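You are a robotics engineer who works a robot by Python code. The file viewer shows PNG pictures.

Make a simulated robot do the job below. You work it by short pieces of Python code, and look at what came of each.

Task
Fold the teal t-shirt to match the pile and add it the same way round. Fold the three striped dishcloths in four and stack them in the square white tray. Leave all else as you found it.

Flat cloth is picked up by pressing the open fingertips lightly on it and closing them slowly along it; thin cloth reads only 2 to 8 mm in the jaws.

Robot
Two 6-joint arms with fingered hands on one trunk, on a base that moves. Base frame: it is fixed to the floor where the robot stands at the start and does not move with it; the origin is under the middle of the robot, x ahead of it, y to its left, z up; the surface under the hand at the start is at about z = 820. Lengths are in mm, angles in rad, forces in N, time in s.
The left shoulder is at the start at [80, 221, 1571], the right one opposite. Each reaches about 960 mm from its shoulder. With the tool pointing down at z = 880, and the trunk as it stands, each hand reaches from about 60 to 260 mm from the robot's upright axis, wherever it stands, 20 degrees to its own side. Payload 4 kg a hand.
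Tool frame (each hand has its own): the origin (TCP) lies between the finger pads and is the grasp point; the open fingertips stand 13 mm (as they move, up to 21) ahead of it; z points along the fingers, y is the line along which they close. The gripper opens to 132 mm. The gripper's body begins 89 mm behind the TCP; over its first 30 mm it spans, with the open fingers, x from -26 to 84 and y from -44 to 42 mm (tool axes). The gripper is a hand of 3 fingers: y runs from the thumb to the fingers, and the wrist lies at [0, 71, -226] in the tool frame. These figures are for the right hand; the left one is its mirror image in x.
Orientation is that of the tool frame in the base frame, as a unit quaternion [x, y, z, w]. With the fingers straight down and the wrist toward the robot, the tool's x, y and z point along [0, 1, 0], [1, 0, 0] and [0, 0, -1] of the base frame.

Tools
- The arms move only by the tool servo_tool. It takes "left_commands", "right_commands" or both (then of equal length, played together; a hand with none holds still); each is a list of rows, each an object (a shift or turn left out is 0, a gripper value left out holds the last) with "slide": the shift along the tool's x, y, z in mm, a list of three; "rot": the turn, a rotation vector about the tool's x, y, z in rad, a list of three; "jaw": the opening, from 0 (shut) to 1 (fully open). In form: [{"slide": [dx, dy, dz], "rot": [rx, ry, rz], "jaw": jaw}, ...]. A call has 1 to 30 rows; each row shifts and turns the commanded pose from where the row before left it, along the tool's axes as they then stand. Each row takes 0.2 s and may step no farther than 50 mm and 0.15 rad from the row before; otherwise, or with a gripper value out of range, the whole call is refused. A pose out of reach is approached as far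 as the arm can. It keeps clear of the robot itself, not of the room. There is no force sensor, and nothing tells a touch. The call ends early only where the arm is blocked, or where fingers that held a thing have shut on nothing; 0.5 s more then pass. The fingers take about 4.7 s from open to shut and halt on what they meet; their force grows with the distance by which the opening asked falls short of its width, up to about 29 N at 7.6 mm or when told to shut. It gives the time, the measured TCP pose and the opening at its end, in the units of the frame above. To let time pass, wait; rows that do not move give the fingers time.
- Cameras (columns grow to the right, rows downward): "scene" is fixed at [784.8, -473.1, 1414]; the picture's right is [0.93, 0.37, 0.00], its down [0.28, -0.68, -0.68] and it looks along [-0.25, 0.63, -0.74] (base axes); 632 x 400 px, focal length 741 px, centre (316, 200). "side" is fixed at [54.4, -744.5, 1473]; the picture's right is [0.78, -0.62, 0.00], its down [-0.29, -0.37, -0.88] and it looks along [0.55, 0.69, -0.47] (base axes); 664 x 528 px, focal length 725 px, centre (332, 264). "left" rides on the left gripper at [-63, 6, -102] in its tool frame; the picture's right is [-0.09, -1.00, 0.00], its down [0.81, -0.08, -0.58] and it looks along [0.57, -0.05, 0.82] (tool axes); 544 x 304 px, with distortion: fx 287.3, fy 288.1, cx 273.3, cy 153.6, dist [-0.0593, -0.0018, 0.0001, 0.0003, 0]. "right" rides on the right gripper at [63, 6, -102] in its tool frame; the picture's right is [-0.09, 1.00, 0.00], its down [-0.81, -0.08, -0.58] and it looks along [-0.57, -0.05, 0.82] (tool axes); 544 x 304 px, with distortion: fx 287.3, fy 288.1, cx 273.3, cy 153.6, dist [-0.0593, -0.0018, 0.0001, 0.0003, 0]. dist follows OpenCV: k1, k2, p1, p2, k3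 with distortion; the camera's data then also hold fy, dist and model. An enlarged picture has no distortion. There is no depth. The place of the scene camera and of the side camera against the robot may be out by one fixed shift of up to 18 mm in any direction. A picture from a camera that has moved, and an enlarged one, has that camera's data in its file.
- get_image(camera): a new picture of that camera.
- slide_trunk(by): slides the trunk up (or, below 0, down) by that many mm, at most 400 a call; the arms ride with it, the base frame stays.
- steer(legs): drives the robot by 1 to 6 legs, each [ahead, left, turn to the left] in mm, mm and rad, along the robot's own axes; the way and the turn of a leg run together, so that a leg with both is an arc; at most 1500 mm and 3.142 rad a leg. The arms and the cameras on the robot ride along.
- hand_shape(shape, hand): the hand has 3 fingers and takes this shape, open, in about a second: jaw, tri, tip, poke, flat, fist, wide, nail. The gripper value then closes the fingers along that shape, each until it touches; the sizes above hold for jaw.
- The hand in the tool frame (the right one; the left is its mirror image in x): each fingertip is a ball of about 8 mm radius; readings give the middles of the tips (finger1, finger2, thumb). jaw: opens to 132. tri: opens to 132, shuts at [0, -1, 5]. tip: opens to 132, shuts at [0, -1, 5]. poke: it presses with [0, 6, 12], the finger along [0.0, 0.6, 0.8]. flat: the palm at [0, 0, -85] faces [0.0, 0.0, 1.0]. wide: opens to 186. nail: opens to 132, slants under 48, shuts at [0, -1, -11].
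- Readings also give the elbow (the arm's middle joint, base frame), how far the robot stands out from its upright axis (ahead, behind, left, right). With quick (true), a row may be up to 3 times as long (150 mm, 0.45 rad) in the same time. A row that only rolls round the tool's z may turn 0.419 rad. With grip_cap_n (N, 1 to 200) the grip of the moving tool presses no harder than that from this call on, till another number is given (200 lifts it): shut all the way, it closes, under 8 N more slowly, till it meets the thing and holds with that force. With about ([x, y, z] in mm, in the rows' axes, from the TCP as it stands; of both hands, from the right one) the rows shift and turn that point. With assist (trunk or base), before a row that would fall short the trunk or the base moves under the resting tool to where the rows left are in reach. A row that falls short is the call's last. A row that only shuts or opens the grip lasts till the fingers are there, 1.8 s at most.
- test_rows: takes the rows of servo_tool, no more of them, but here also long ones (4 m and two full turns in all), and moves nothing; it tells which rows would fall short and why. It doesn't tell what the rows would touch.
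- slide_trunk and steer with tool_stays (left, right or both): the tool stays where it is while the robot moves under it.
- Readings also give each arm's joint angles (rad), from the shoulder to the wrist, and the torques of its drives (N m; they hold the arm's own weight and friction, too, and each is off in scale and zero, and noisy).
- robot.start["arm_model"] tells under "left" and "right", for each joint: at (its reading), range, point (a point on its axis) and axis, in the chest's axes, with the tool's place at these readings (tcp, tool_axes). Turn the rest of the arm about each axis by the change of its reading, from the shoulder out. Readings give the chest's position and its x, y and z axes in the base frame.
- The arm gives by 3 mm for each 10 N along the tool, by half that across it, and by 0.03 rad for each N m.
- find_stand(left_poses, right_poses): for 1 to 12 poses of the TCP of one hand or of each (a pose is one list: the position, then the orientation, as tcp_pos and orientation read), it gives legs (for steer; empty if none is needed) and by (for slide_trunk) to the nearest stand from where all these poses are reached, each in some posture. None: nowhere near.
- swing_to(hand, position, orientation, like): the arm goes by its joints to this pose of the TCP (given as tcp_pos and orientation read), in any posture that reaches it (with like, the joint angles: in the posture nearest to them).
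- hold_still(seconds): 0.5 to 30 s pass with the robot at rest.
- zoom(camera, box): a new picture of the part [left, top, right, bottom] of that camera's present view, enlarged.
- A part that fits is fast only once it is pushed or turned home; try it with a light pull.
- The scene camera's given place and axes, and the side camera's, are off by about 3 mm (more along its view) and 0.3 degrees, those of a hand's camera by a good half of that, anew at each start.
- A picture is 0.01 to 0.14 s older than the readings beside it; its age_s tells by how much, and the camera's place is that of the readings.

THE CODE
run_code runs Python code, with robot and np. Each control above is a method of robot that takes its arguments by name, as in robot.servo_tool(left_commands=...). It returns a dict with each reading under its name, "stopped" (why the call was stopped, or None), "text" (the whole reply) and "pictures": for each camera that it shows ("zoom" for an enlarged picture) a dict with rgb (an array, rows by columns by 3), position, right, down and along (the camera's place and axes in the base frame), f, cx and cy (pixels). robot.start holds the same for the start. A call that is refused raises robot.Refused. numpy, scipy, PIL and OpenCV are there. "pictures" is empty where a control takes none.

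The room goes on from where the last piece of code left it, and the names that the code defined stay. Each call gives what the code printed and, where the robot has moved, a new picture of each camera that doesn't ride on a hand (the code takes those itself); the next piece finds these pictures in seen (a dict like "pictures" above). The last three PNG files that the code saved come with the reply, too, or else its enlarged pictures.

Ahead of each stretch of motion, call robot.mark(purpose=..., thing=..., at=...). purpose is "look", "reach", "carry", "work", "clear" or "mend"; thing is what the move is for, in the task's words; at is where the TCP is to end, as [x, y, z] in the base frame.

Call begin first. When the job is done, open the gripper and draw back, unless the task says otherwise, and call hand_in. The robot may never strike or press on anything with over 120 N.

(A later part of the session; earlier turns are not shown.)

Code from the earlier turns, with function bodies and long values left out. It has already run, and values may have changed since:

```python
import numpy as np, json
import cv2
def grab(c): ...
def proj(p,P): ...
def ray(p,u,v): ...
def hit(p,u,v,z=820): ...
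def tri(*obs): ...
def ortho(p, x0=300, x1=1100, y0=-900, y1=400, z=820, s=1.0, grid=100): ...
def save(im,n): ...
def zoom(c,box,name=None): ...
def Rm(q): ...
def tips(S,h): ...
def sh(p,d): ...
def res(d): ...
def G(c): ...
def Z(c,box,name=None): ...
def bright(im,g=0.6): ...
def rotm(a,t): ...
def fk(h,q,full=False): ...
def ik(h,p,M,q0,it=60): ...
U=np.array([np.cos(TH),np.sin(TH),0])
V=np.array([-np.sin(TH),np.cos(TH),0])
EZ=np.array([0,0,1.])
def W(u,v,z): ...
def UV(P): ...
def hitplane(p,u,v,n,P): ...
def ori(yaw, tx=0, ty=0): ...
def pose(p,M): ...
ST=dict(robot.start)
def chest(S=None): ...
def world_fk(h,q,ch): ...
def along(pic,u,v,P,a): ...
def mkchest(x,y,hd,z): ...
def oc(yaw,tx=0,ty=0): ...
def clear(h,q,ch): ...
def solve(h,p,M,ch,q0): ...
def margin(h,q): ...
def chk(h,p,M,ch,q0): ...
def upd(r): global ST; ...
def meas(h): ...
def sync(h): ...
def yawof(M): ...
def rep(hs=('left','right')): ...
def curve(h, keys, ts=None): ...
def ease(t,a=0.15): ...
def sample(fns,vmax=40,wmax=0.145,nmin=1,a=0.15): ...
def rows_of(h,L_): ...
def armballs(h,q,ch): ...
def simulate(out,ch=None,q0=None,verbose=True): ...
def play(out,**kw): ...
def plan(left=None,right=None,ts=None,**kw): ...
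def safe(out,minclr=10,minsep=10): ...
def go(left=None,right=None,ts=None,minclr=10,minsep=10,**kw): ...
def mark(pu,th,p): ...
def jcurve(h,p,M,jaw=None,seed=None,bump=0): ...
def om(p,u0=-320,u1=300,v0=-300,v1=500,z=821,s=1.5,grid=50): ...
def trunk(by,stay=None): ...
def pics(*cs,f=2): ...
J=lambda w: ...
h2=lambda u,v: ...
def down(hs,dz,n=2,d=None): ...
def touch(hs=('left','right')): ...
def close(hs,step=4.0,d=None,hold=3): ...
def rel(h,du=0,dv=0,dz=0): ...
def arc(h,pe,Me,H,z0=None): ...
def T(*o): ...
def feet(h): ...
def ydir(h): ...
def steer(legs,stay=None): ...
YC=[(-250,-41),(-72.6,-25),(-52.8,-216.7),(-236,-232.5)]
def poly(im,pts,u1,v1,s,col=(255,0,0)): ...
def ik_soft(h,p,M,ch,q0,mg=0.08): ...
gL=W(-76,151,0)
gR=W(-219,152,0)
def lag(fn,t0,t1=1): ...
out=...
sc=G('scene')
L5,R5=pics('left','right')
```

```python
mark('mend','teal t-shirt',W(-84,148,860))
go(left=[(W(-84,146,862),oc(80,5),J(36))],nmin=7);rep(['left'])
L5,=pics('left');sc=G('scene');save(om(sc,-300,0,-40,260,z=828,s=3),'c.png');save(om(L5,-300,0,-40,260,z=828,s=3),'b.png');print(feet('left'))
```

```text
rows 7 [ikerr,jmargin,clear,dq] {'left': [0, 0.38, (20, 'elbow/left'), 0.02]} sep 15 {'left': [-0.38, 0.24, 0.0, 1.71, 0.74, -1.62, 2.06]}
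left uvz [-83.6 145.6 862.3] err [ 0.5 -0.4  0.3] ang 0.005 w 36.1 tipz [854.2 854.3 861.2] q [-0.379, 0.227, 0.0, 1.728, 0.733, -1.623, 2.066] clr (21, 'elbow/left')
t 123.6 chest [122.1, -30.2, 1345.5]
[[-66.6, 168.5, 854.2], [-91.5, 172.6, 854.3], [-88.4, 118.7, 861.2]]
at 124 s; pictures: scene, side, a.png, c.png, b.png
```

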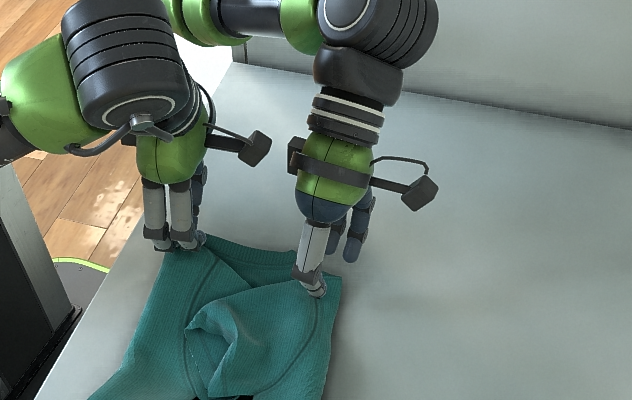

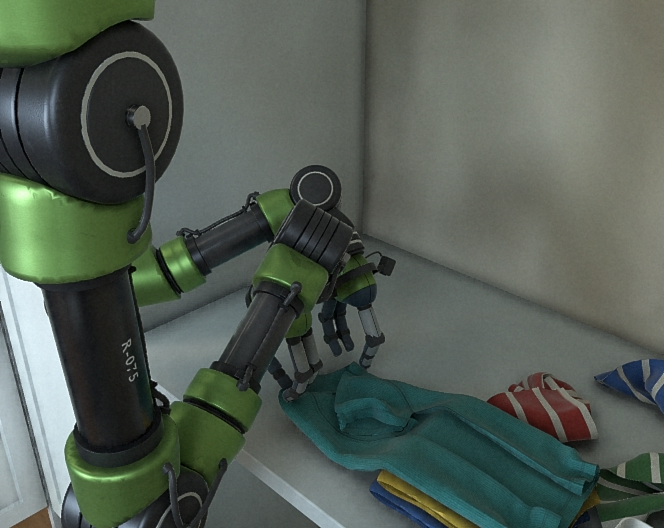

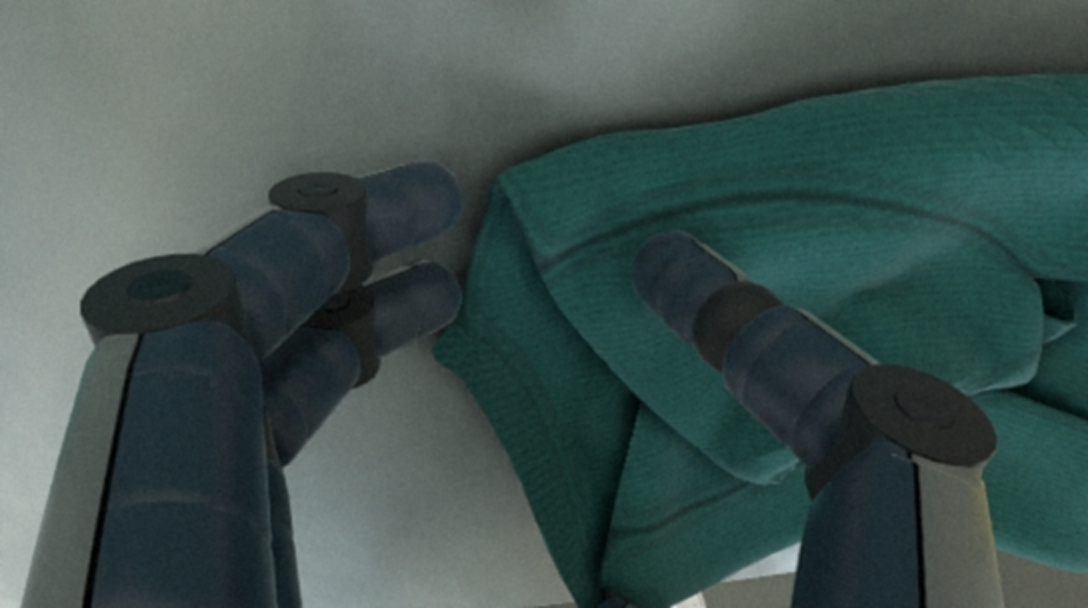

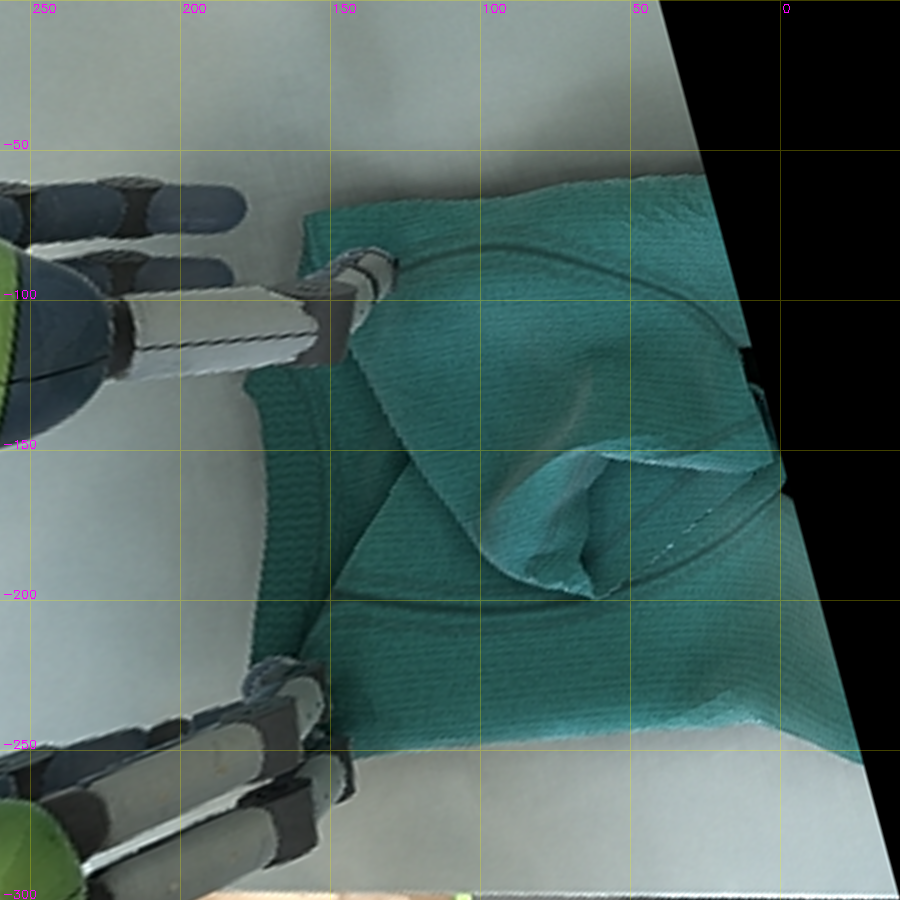

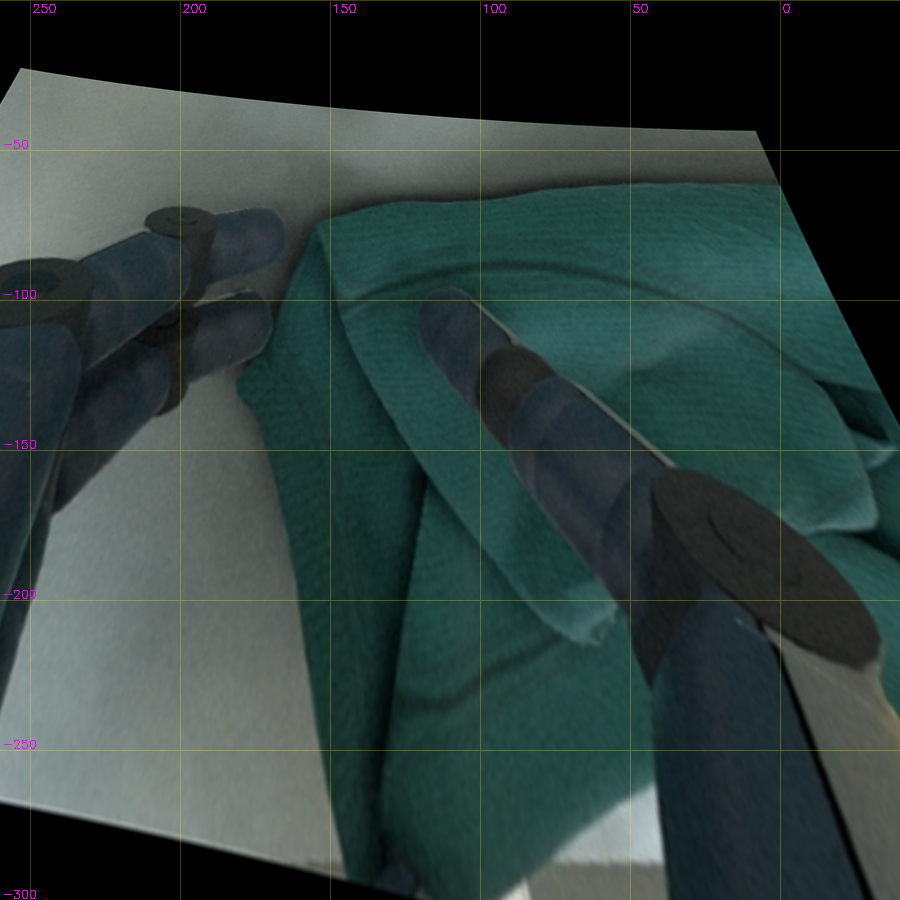

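```python
mark('mend','teal t-shirt',W(-93,138,834))
go(left=[(W(-93,138,846),oc(76,4,5),None),(W(-93,138,834),None,None)],vmax=9);touch(['left']);print(feet('left'))
close(['left'],step=4,d={'left':-ydir('left')*4-EZ*2},hold=2);touch(['left'])
L5,=pics('left')
```

```text
rows 5 [ikerr,jmargin,clear,dq] {'left': [0, 0.34, (20, 'elbow/left'), 0.04]} sep 13 {'left': [-0.39, 0.28, 0.0, 1.57, 0.76, -1.65, 2.01]}
left cmdz 834.0 z 837.1 err [0.  0.6 3.1] tips [[-12.8, 24.9, 4.6], [12.4, 25.9, 5.7], [0.2, -27.1, 3.5]] w 36.5 tq [-2.09, 10.84, -0.69, 5.24, 0.03, 0.4, -0.05]
[[-75.0, 159.3, 829.8], [-99.2, 166.4, 830.7], [-100.0, 112.2, 835.5]]
left cmdz 832.0 z 834.5 err [0.3 0.9 2.5] tips [[-12.2, 11.3, 2.8], [11.5, 10.2, 3.0], [-0.3, -7.4, 0.1]] w 13.7 tq [-2.03, 11.83, -0.8, 5.49, 0.12, 0.44, 0.01]
at 128 s; pictures: scene, side, a.png
```

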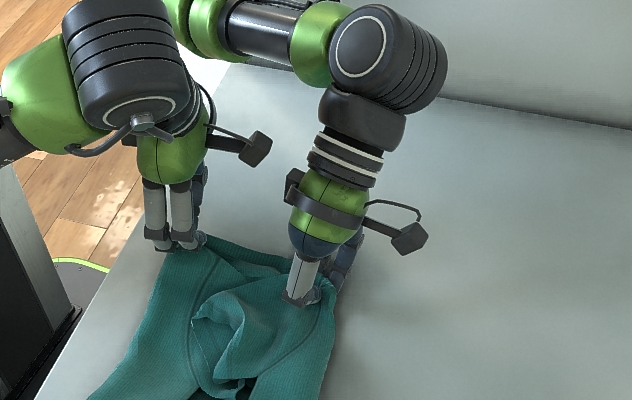

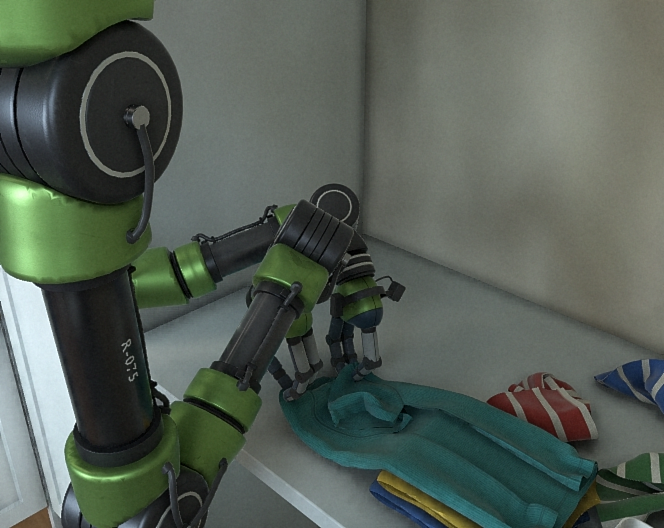

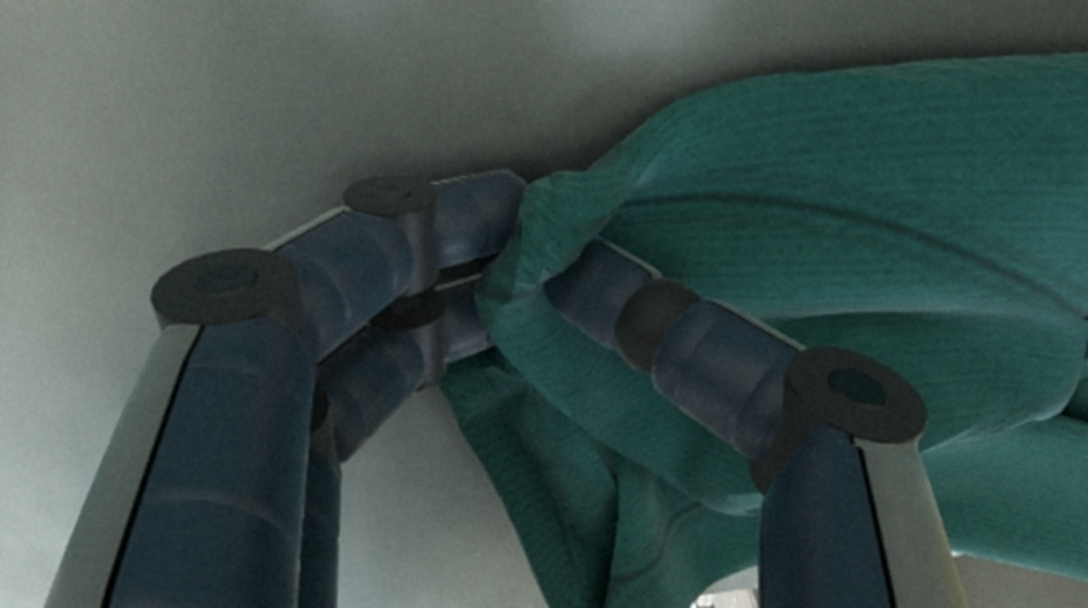

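```python
def soften(out,mg=0.07):
    ch=chest();new={}
    for h,L_ in out.items():
        q=np.array(ST[h+'_joint angles'],float);o=[];worst=0
        for p,M,j in L_:
            qq,e=solve(h,p,M,ch,q)
            if e>1 or margin(h,qq)<mg:
                qq,M,e,a=ik_soft(h,p,M,ch,q,mg);worst=max(worst,a)
            o.append((p,M,j));q=qq
        new[h]=o
        if worst: print(h,'softened by',round(worst))
    return new
def steps_ok(out):
    return all(np.linalg.norm(r['slide'])<=50 and np.linalg.norm(r['rot'])<=0.15 for h in out for r in rows_of(h,out[h]))
def tested(out):
    n=len(next(iter(out.values())))
    t=robot.test_rows(**{h+'_commands':rows_of(h,out[h][:30]) for h in out})['text']
    if 'short' in t: print(t)
    return 'short' not in t
eL=W(-80,-150,905);eR=W(-222,-185,903)
out=plan(left=[(W(-86,122,885),oc(82,4,4),None),(W(-82,70,930),oc(88,2,3),None),(W(-80,-15,945),oc(94,0,3),None),(W(-80,-95,932),oc(98,2,2),None),(eL,oc(100,4,0),None)],
         right=[(W(-221,115,897),oc(-88,-7),None),(W(-222,55,935),oc(-100,-8),None),(W(-222,-35,948),oc(-116,-6),None),(W(-222,-122,933),oc(-130,0),None),(eR,oc(-138,8),None)],ts=[.16,.36,.6,.82,1],vmax=19)
out=soften(out)
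assert safe(out,minsep=8) and steps_ok(out) and tested(out)
mark('work','teal t-shirt',eR);play(out);rep()
L5,R5=pics('left','right');Z('side',[340,340,664,528],'c.png');
```

```text
right softened by 10
rows 26 [ikerr,jmargin,clear,dq] {'left': [0, 0.35, (22, 'elbow/left'), 0.06], 'right': [0, 0.07, (162, 'fore/top'), 0.07]} sep 11 {'left': [-0.82, 0.8, 0.0, 0.92, 0.36, -1.03, 2.61], 'right': [0.75, -0.01, 0.0, 2.12, 0.92, -1.94, 1.98]}
left uvz [ -79.8 -149.9  905.2] err [0.2 0.1 0.2] ang 0.005 w 10.6 tipz [900.1 900.4 906.7] q [-0.824, 0.777, 0.0, 0.967, 0.36, -1.049, 2.623] clr (93, 'upper/left')
right uvz [-222.2 -185.2  902.4] err [-0.2 -0.2 -0.6] ang 0.003 w 6.1 tipz [901.3 898.9 903.7] q [0.752, -0.017, 0.0, 2.142, 0.923, -1.943, 1.977] clr (176, 'fore/top')
t 134.7 chest [122.4, -32.3, 1345.5]
at 135 s; pictures: scene, side, a.png, b.png, c.png
```

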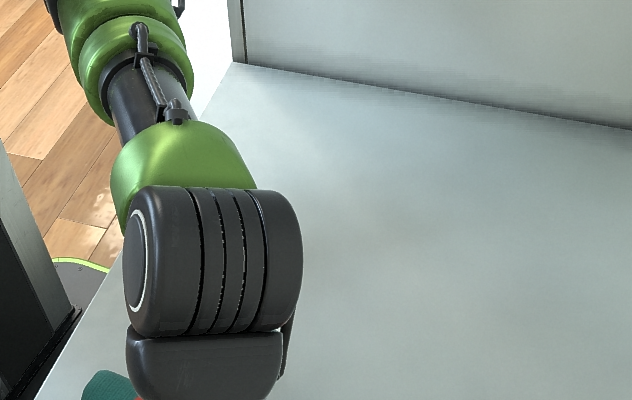

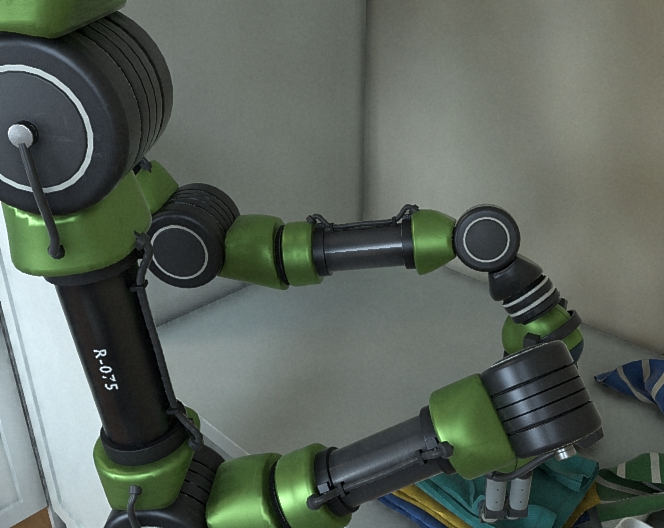

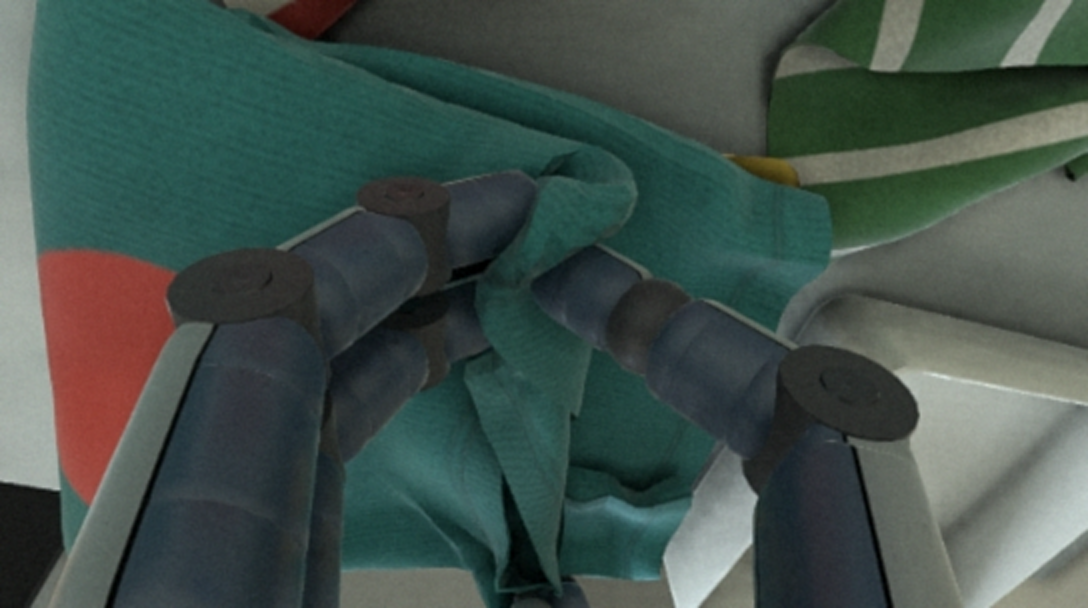

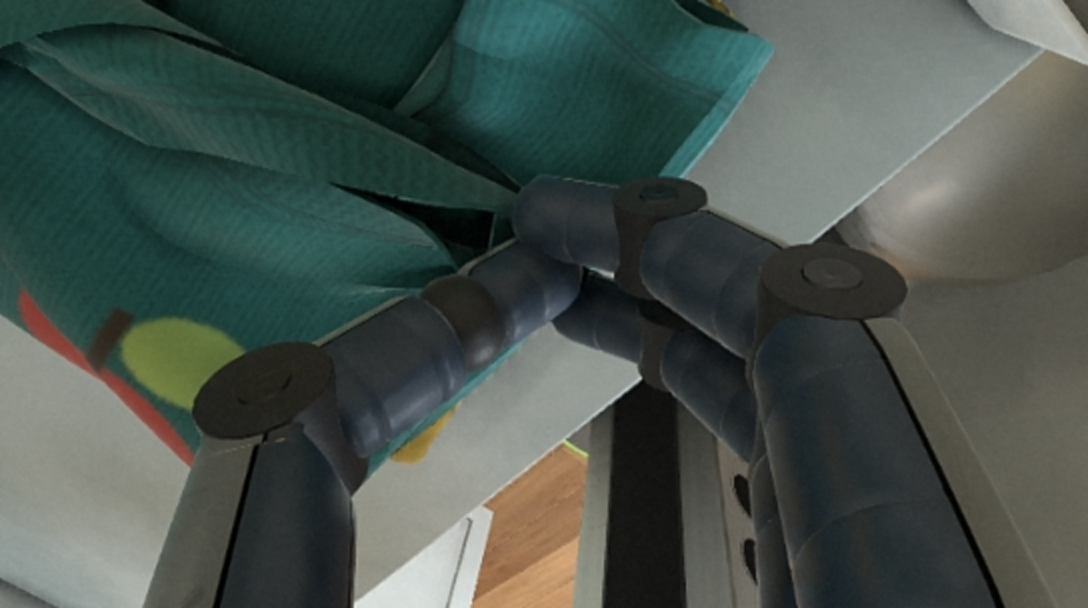

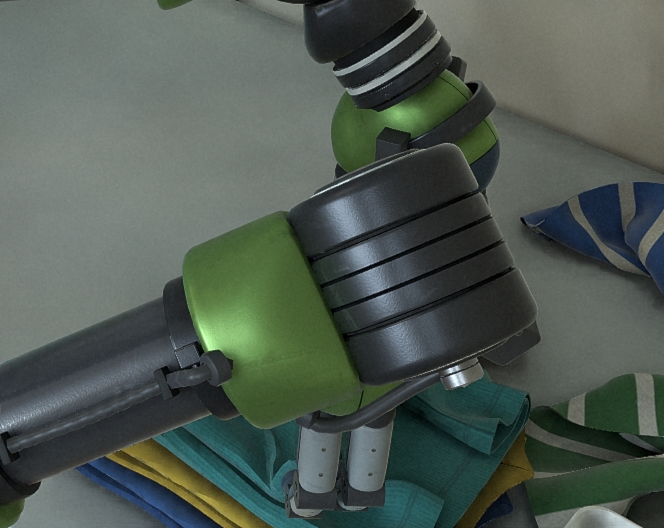

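```python
sc=G('scene')
for z in (870,885):
    print(z,'L',[UV(hit(L5,*h2(*u),z)).round().tolist()[:2] for u in [(35,20),(28,130),(40,280),(58,470),(65,545)]],'R',[UV(hit(R5,*h2(*u),z)).round().tolist()[:2] for u in [(0,315),(100,380),(190,465)]],'S',[UV(hit(sc,*u,z)).round().tolist()[:2] for u in [(100,370),(125,378),(82,395)]])
ims=[poly(om(p,-300,0,-300,30,z=885,s=1.6),YC,0,30,1.6) for p in (L5,R5,sc)]
save(np.hstack(ims),'c.png')
```

```text
870 L [[-62.0, -33.0], [-88.0, -27.0], [-132.0, -22.0], [-217.0, -9.0], [-267.0, -1.0]] R [[-83.0, -13.0], [-125.0, -9.0], [-170.0, 15.0]] S [[-237.0, -18.0], [-213.0, -19.0], [-241.0, -43.0]]
885 L [[-58.0, -43.0], [-81.0, -38.0], [-120.0, -33.0], [-195.0, -22.0], [-240.0, -14.0]] R [[-96.0, -39.0], [-133.0, -36.0], [-173.0, -14.0]] S [[-230.0, -25.0], [-207.0, -26.0], [-234.0, -49.0]]
at 135 s; pictures: c.png
```

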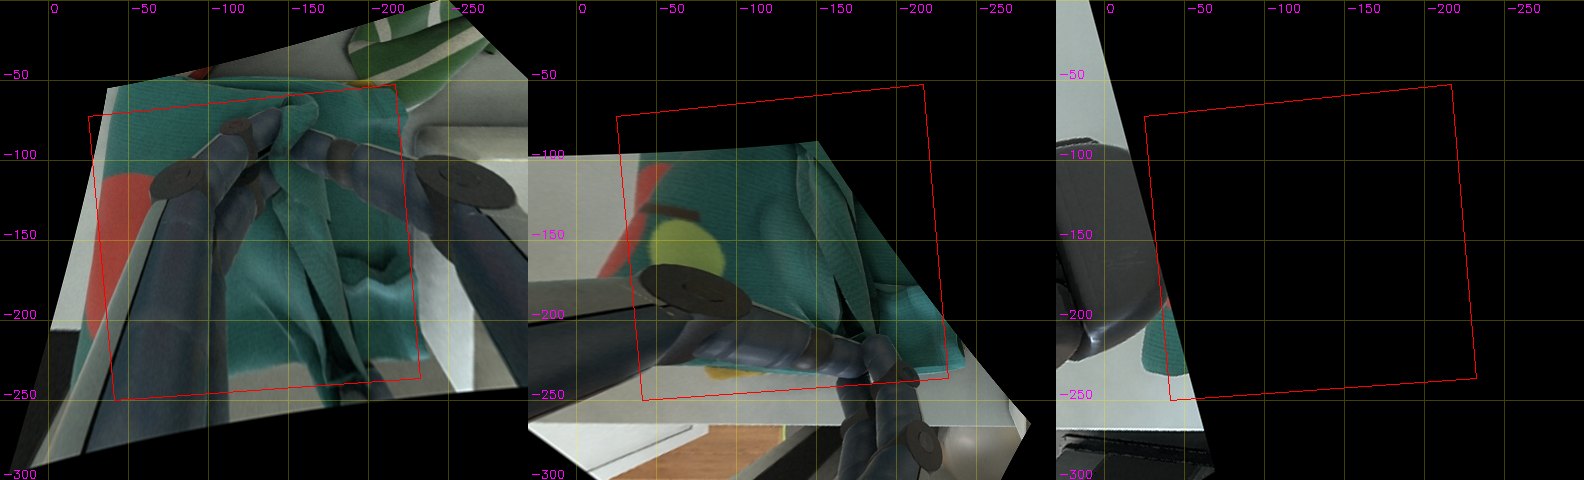

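```python
mark('work','teal t-shirt',W(-223,-213,896))
out=plan(left=[(W(-79,-158,900),oc(100,2,0),None)],right=[(W(-223,-213,896),oc(-142,12),None)],vmax=8)
out=soften(out);assert safe(out,minsep=8) and steps_ok(out);play(out);rep();touch()
L5,R5=pics('left','right')
ims=[poly(om(p,-300,0,-300,30,z=880,s=1.6),YC,0,30,1.6) for p in (L5,R5,G('scene'))]
save(np.hstack(ims),'c.png')
```

```text
rows 5 [ikerr,jmargin,clear,dq] {'left': [0, 0.39, (93, 'upper/left'), 0.05], 'right': [0, 0.07, (173, 'fore/top'), 0.02]} sep 83 {'left': [-0.83, 0.85, 0.0, 0.81, 0.35, -1.01, 2.61], 'right': [0.84, 0.02, 0.0, 2.05, 0.98, -1.91, 1.95]}
left uvz [ -79.  -157.3  899.8] err [-0.   0.6 -0.2] ang 0.003 w 10.6 tipz [895.  895.3 901.1] q [-0.836, 0.834, 0.0, 0.853, 0.337, -1.026, 2.625] clr (94, 'upper/left')
right uvz [-223.  -213.3  895.6] err [ 0.1 -0.3 -0.4] ang 0.002 w 6.0 tipz [894.3 891.7 897. ] q [0.845, 0.01, 0.0, 2.065, 0.991, -1.913, 1.948] clr (175, 'fore/top')
t 136.1 chest [122.5, -32.5, 1345.5]
left cmdz 900.0 z 899.8 err [-0.   0.6 -0.2] tips [[-12.3, 8.7, 4.5], [12.4, 10.3, 4.1], [0.5, -5.4, -1.1]] w 10.6 tq [-1.25, 23.47, -0.64, 7.44, -0.03, 0.72, -0.01]
right cmdz 896.0 z 895.6 err [ 0.1 -0.3 -0.4] tips [[11.7, 2.2, 0.9], [-11.3, 6.7, 2.5], [0.5, -2.0, -1.0]] w 6.0 tq [1.57, 10.33, -1.32, 4.48, 0.78, 0.13, -0.14]
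at 137 s; pictures: scene, side, a.png, b.png, c.png
```

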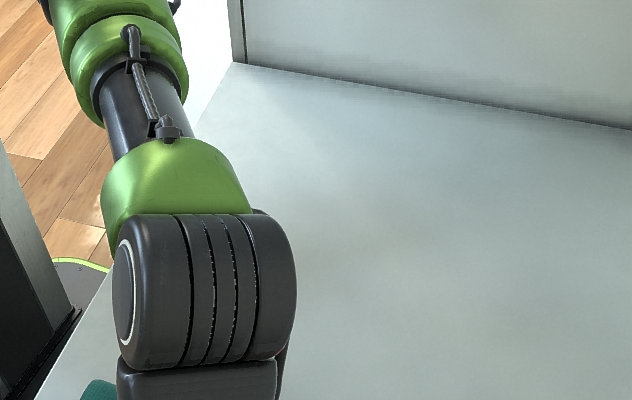

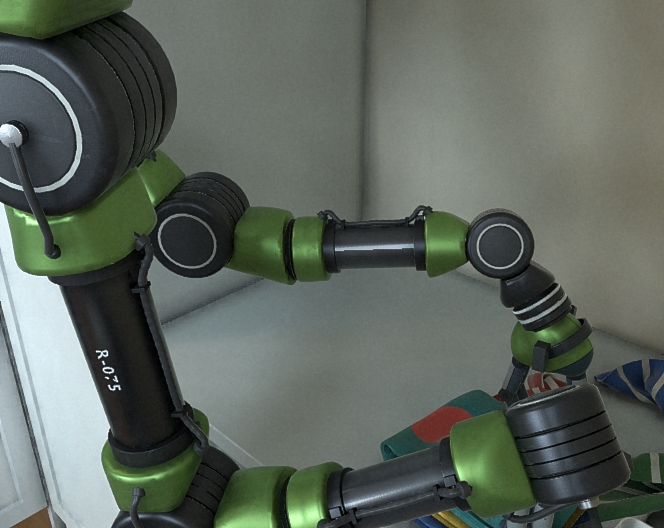

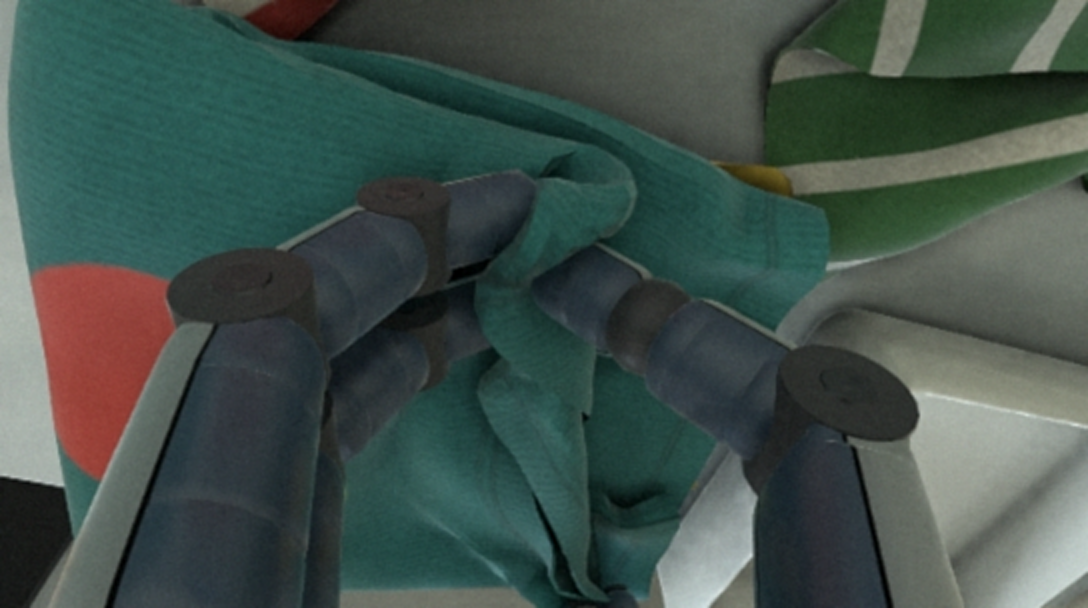

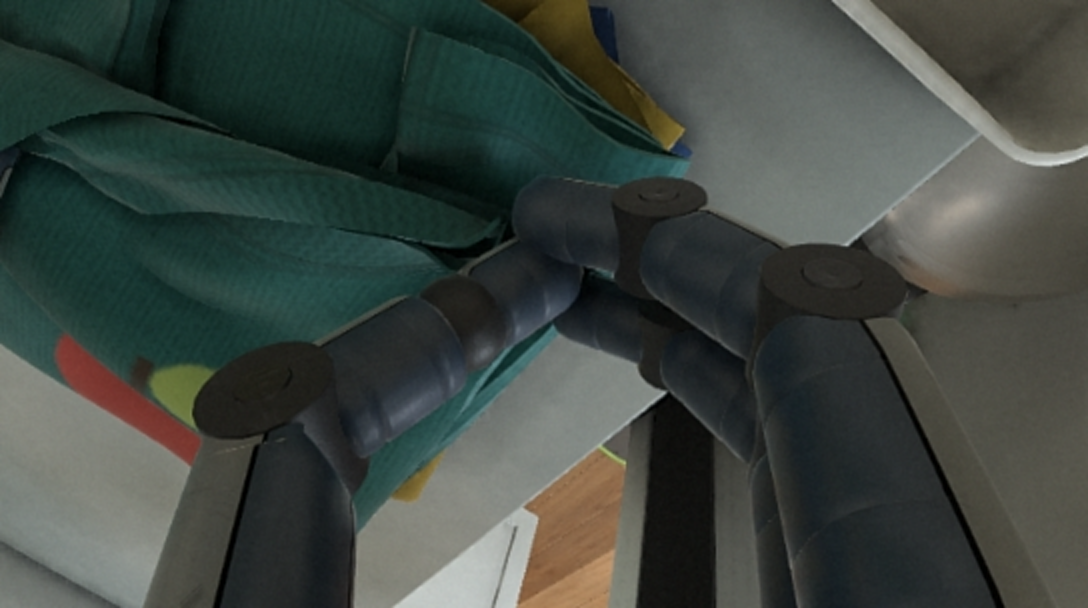

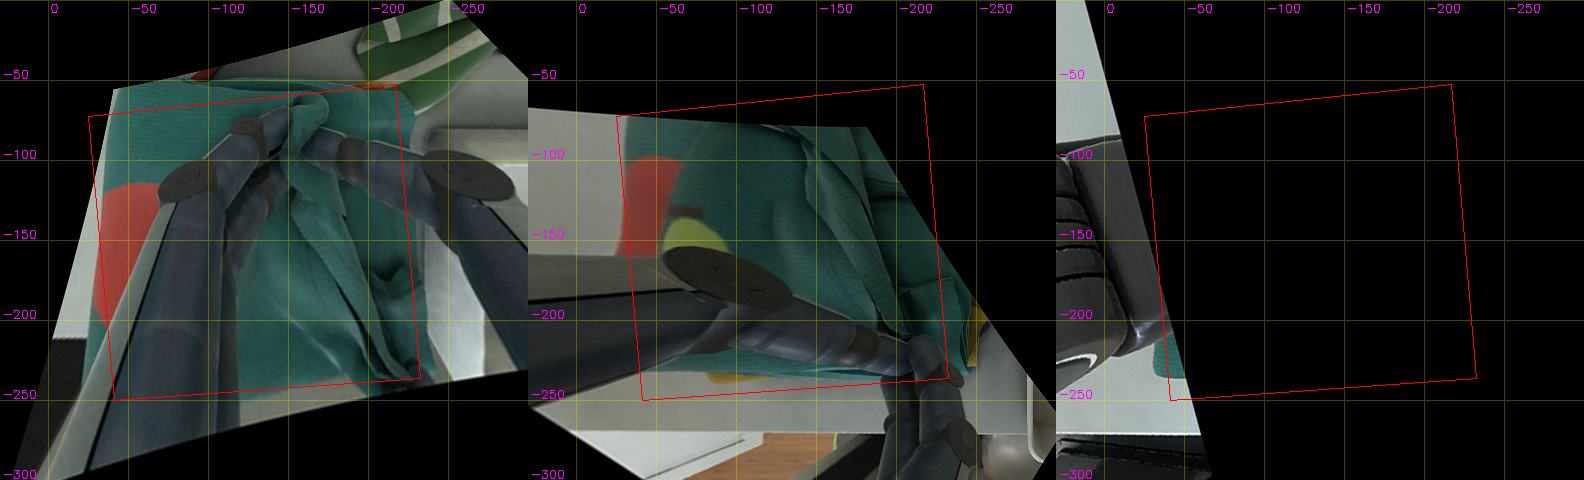

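```python
mark('clear','teal t-shirt',W(-76,-178,903))
go(left=[(W(-77,-178,903),oc(102,5,0),J(38))],nmin=7,a=0.05)
L5,R5=pics('left','right');rep(['left']);Z('side',[340,340,664,528],'c.png');
```

```text
rows 7 [ikerr,jmargin,clear,dq] {'left': [0, 0.36, (94, 'upper/left'), 0.05]} sep 94 {'left': [-0.84, 0.88, 0.0, 0.76, 0.35, -0.92, 2.64]}
left uvz [ -76.9 -177.8  902.7] err [ 0.   0.2 -0.3] ang 0.003 w 38.2 tipz [895.2 895.7 901.8] q [-0.848, 0.867, 0.0, 0.787, 0.342, -0.939, 2.649] clr (95, 'upper/left')
t 138.9 chest [122.5, -32.6, 1345.5]
at 139 s; pictures: scene, side, a.png, b.png, c.png
```

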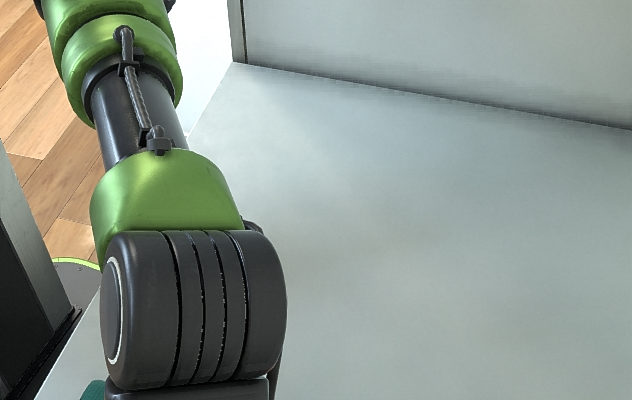

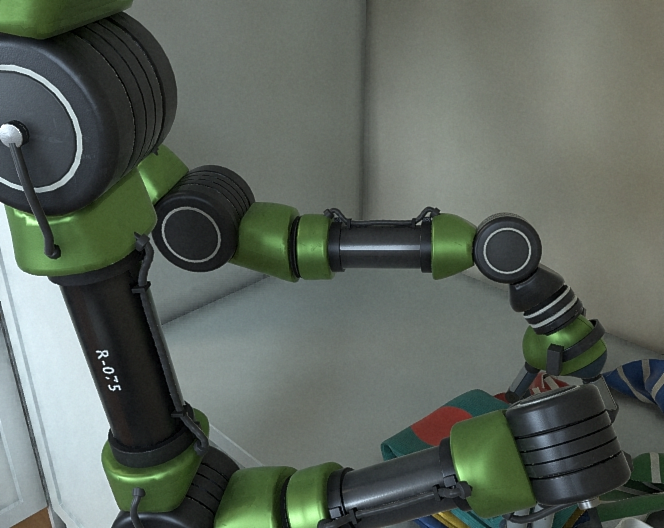

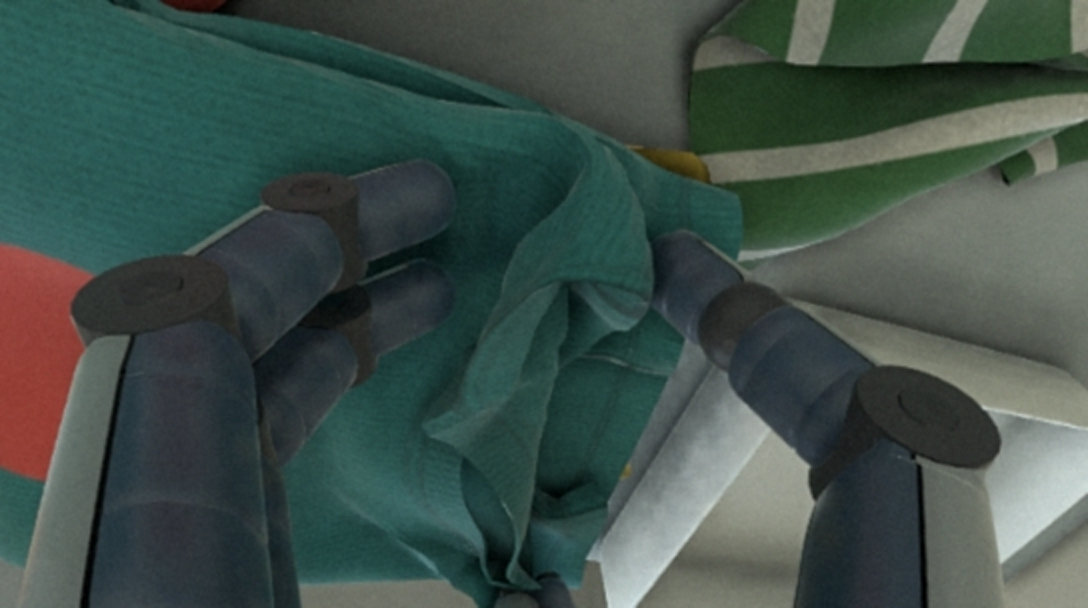

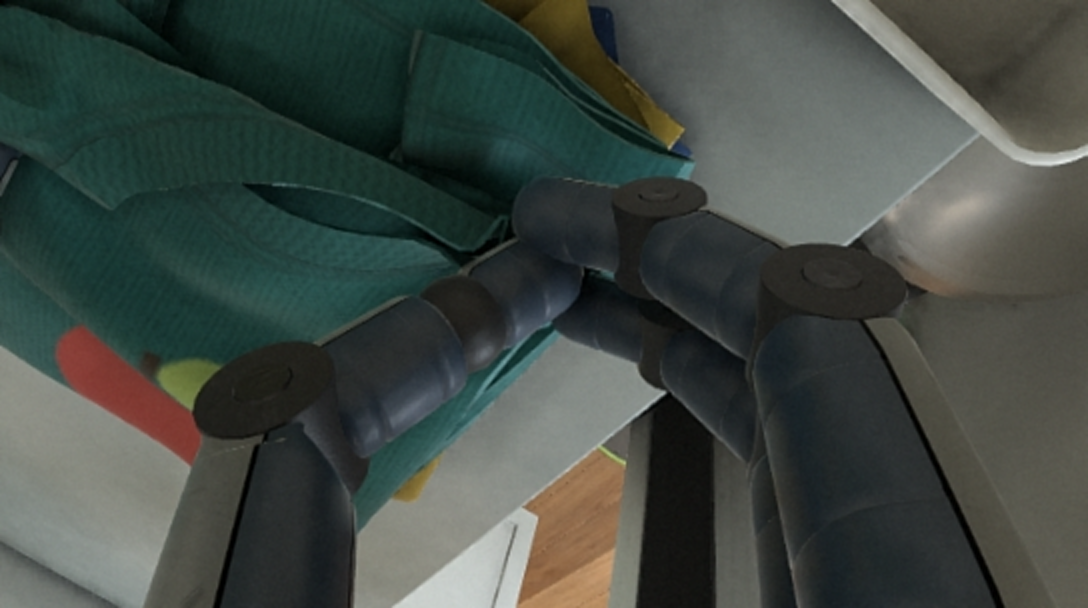

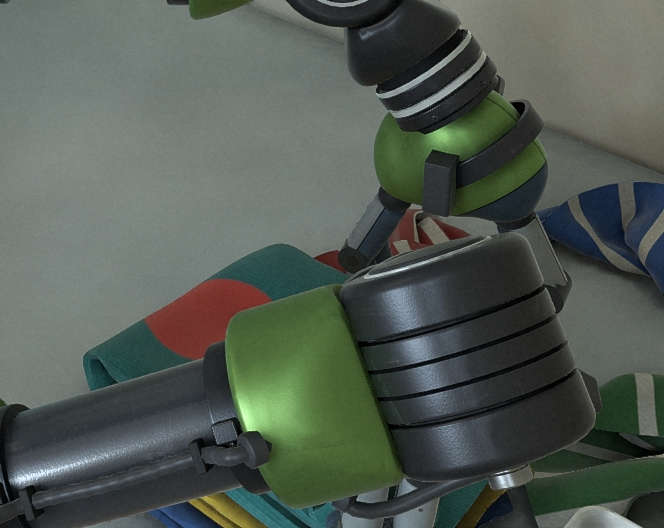

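```python
mark('work','teal t-shirt',W(-98,-240,905))
out=plan(left=[(W(-86,-205,905),oc(105,12,0),J(46)),(W(-96,-240,907),oc(108,18,0),None)],vmax=10)
assert safe(out) and tested(out);play(out)
L5,=pics('left');save(cv2.resize(L5['rgb'],None,fx=2,fy=2),'c.png');touch(['left'])
mark('clear','teal t-shirt',W(-235,-232,925))
out=soften(plan(left=[(W(-92,-238,935),oc(108,20,0),None)],right=[(W(-232,-228,899),oc(-142,6),J(32))],nmin=7,a=0.05))
assert safe(out) and steps_ok(out) and tested(out);play(out);rep()
L5,R5=pics('left','right')
```

```text
rows 9 [ikerr,jmargin,clear,dq] {'left': [0, 0.25, (95, 'upper/left'), 0.04]} sep 56 {'left': [-0.92, 0.86, 0.0, 0.74, 0.33, -0.62, 2.76]}
left cmdz 907.0 z 907.3 err [-0.6  0.5  0.3] tips [[-11.5, 30.7, 4.9], [12.2, 31.5, 4.8], [-0.3, -31.5, 3.3]] w 45.4 tq [-1.55, 23.18, -0.88, 8.4, -0.04, 0.8, 0.13]
right softened by 1
rows 7 [ikerr,jmargin,clear,dq] {'left': [0, 0.23, (100, 'upper/left'), 0.02], 'right': [0, 0.07, (173, 'fore/top'), 0.02]} sep 53 {'left': [-0.91, 0.82, 0.0, 0.87, 0.32, -0.68, 2.78], 'right': [0.82, 0.04, 0.0, 2.08, 0.88, -1.94, 1.96]}
left uvz [ -91.9 -237.7  934.7] err [ 0.1  0.3 -0.3] ang 0.005 w 45.4 tipz [919.7 919.6 942.3] q [-0.909, 0.813, 0.0, 0.895, 0.307, -0.696, 2.791] clr (100, 'upper/left')
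right uvz [-232.2 -228.2  898.6] err [-0.2 -0.2 -0.4] ang 0.004 w 31.7 tipz [891.2 890.8 897.1] q [0.833, 0.028, 0.0, 2.087, 0.892, -1.944, 1.953] clr (176, 'fore/top')
t 142.8 chest [122.4, -32.6, 1345.5]
at 143 s; pictures: scene, side, c.png, a.png, b.png
```

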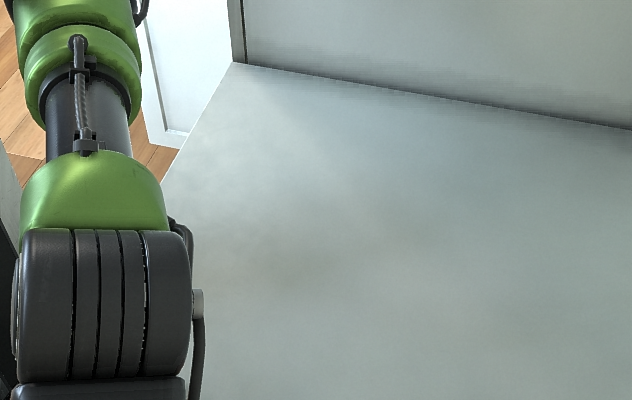

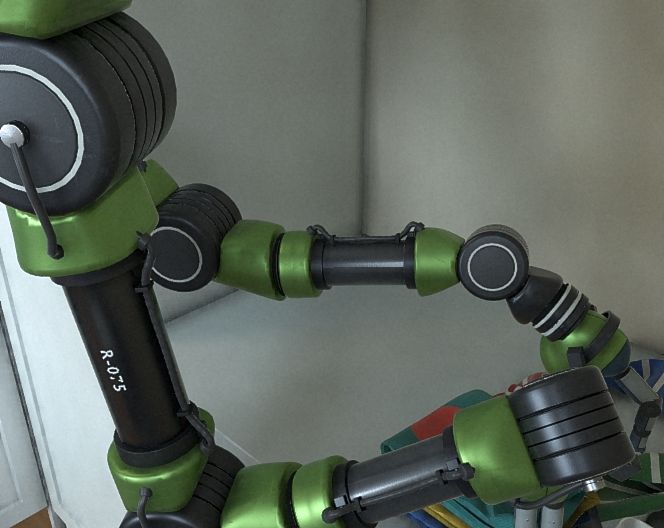

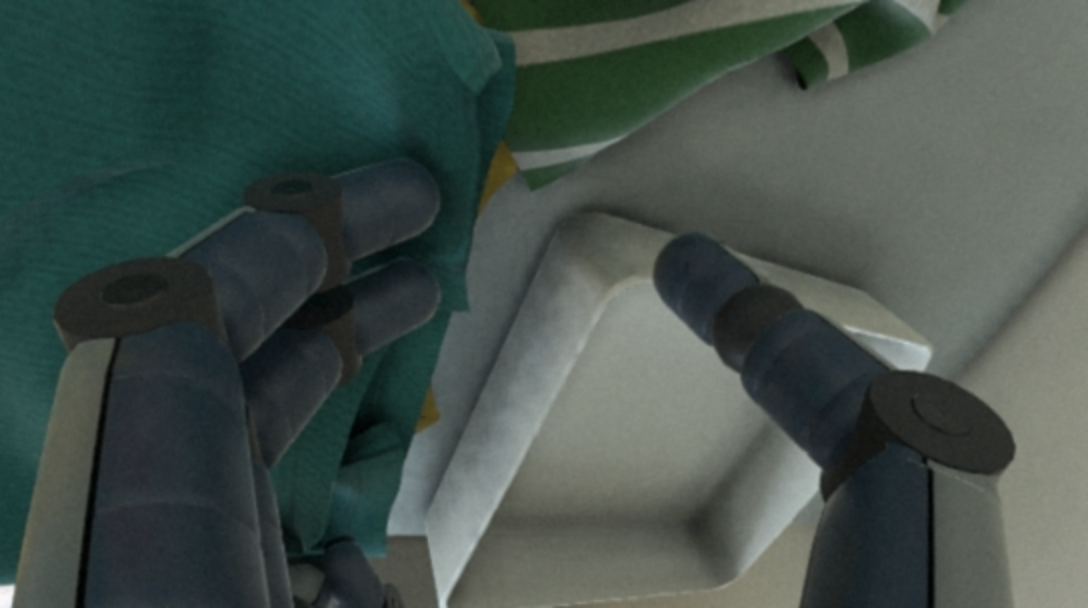

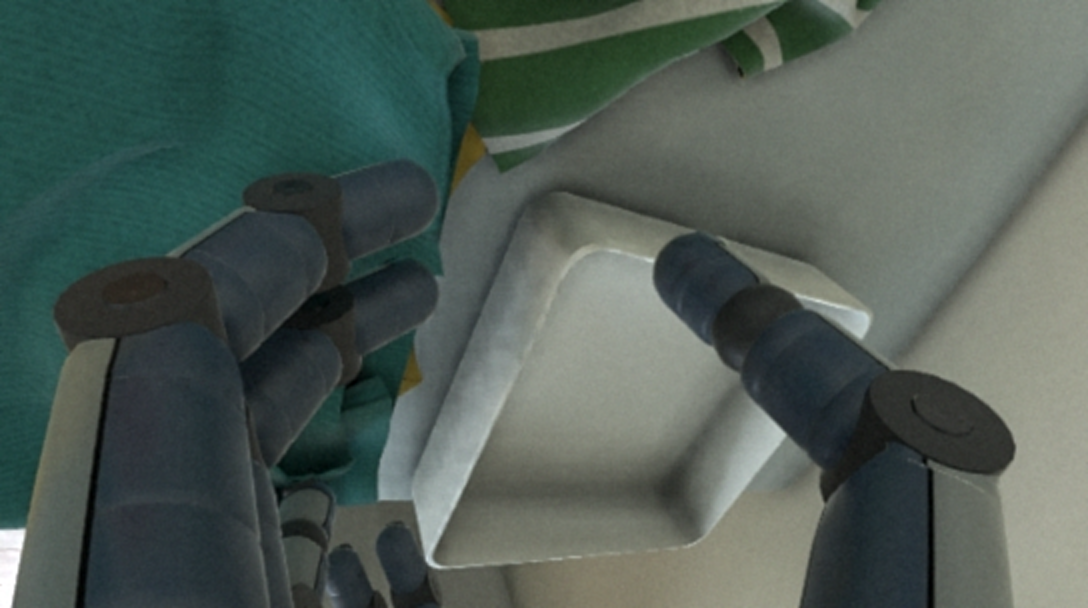

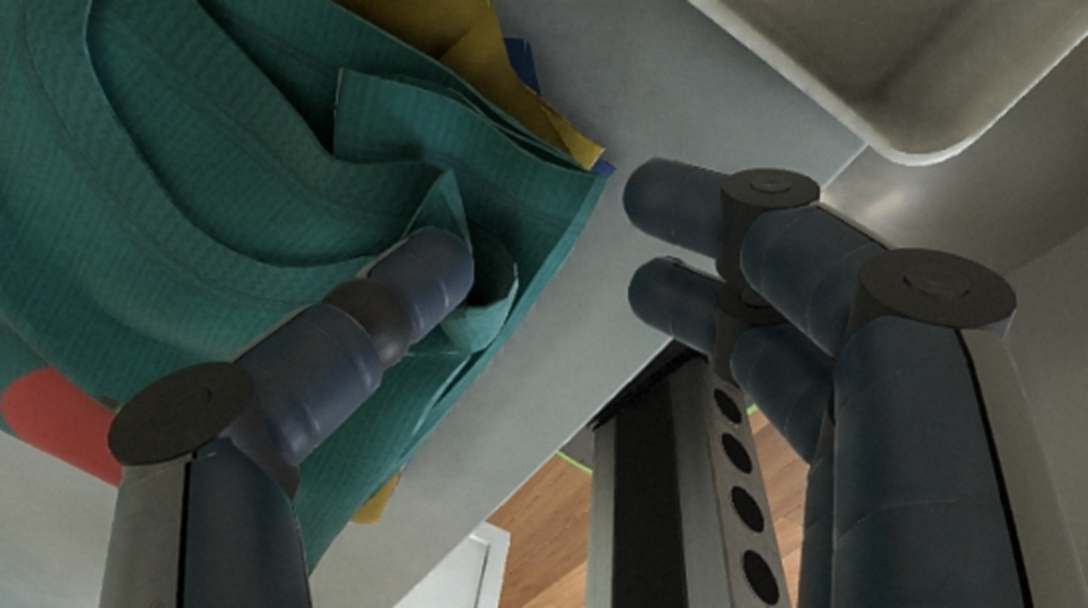

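```python
mark('clear','teal t-shirt',W(-235,-270,950))
out=soften(plan(right=[(W(-236,-240,893),oc(-142,-5),None),(W(-244,-265,892),oc(-145,-5),None),(W(-240,-285,915),oc(-150,0),None),(W(-225,-290,965),oc(-160,0),None)],
                left=[(W(-80,-225,950),None,None),(W(-60,-195,965),None,None),(W(-30,-160,975),None,None),(W(0,-120,985),oc(100,20),None)],vmax=16))
assert safe(out) and steps_ok(out) and tested(out);play(out);rep()
L5,R5=pics('left','right');Z('side',[340,340,664,528],'c.png');
```

```text
right softened by 3
rows 14 [ikerr,jmargin,clear,dq] {'left': [0, 0.23, (77, 'upper/left'), 0.06], 'right': [0, 0.07, (162, 'elbow/top'), 0.06]} sep 63 {'left': [-0.65, 0.75, 0.0, 1.16, 0.63, -1.05, 2.45], 'right': [0.84, 0.21, 0.0, 2.1, 0.74, -1.94, 2.25]}
left uvz [   0.  -118.8  985.3] err [-0.1  1.2  0.3] ang 0.005 w 45.4 tipz [970.2 970.1 992.9] q [-0.649, 0.735, 0.0, 1.189, 0.62, -1.061, 2.463] clr (76, 'upper/left')
right uvz [-225.7 -290.4  964.4] err [-0.6 -0.4 -0.6] ang 0.003 w 31.7 tipz [959.2 958.5 960.7] q [0.85, 0.201, 0.0, 2.115, 0.747, -1.944, 2.248] clr (163, 'elbow/top')
t 146.1 chest [122.9, -32.2, 1345.5]
at 146 s; pictures: scene, side, a.png, b.png, c.png
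```

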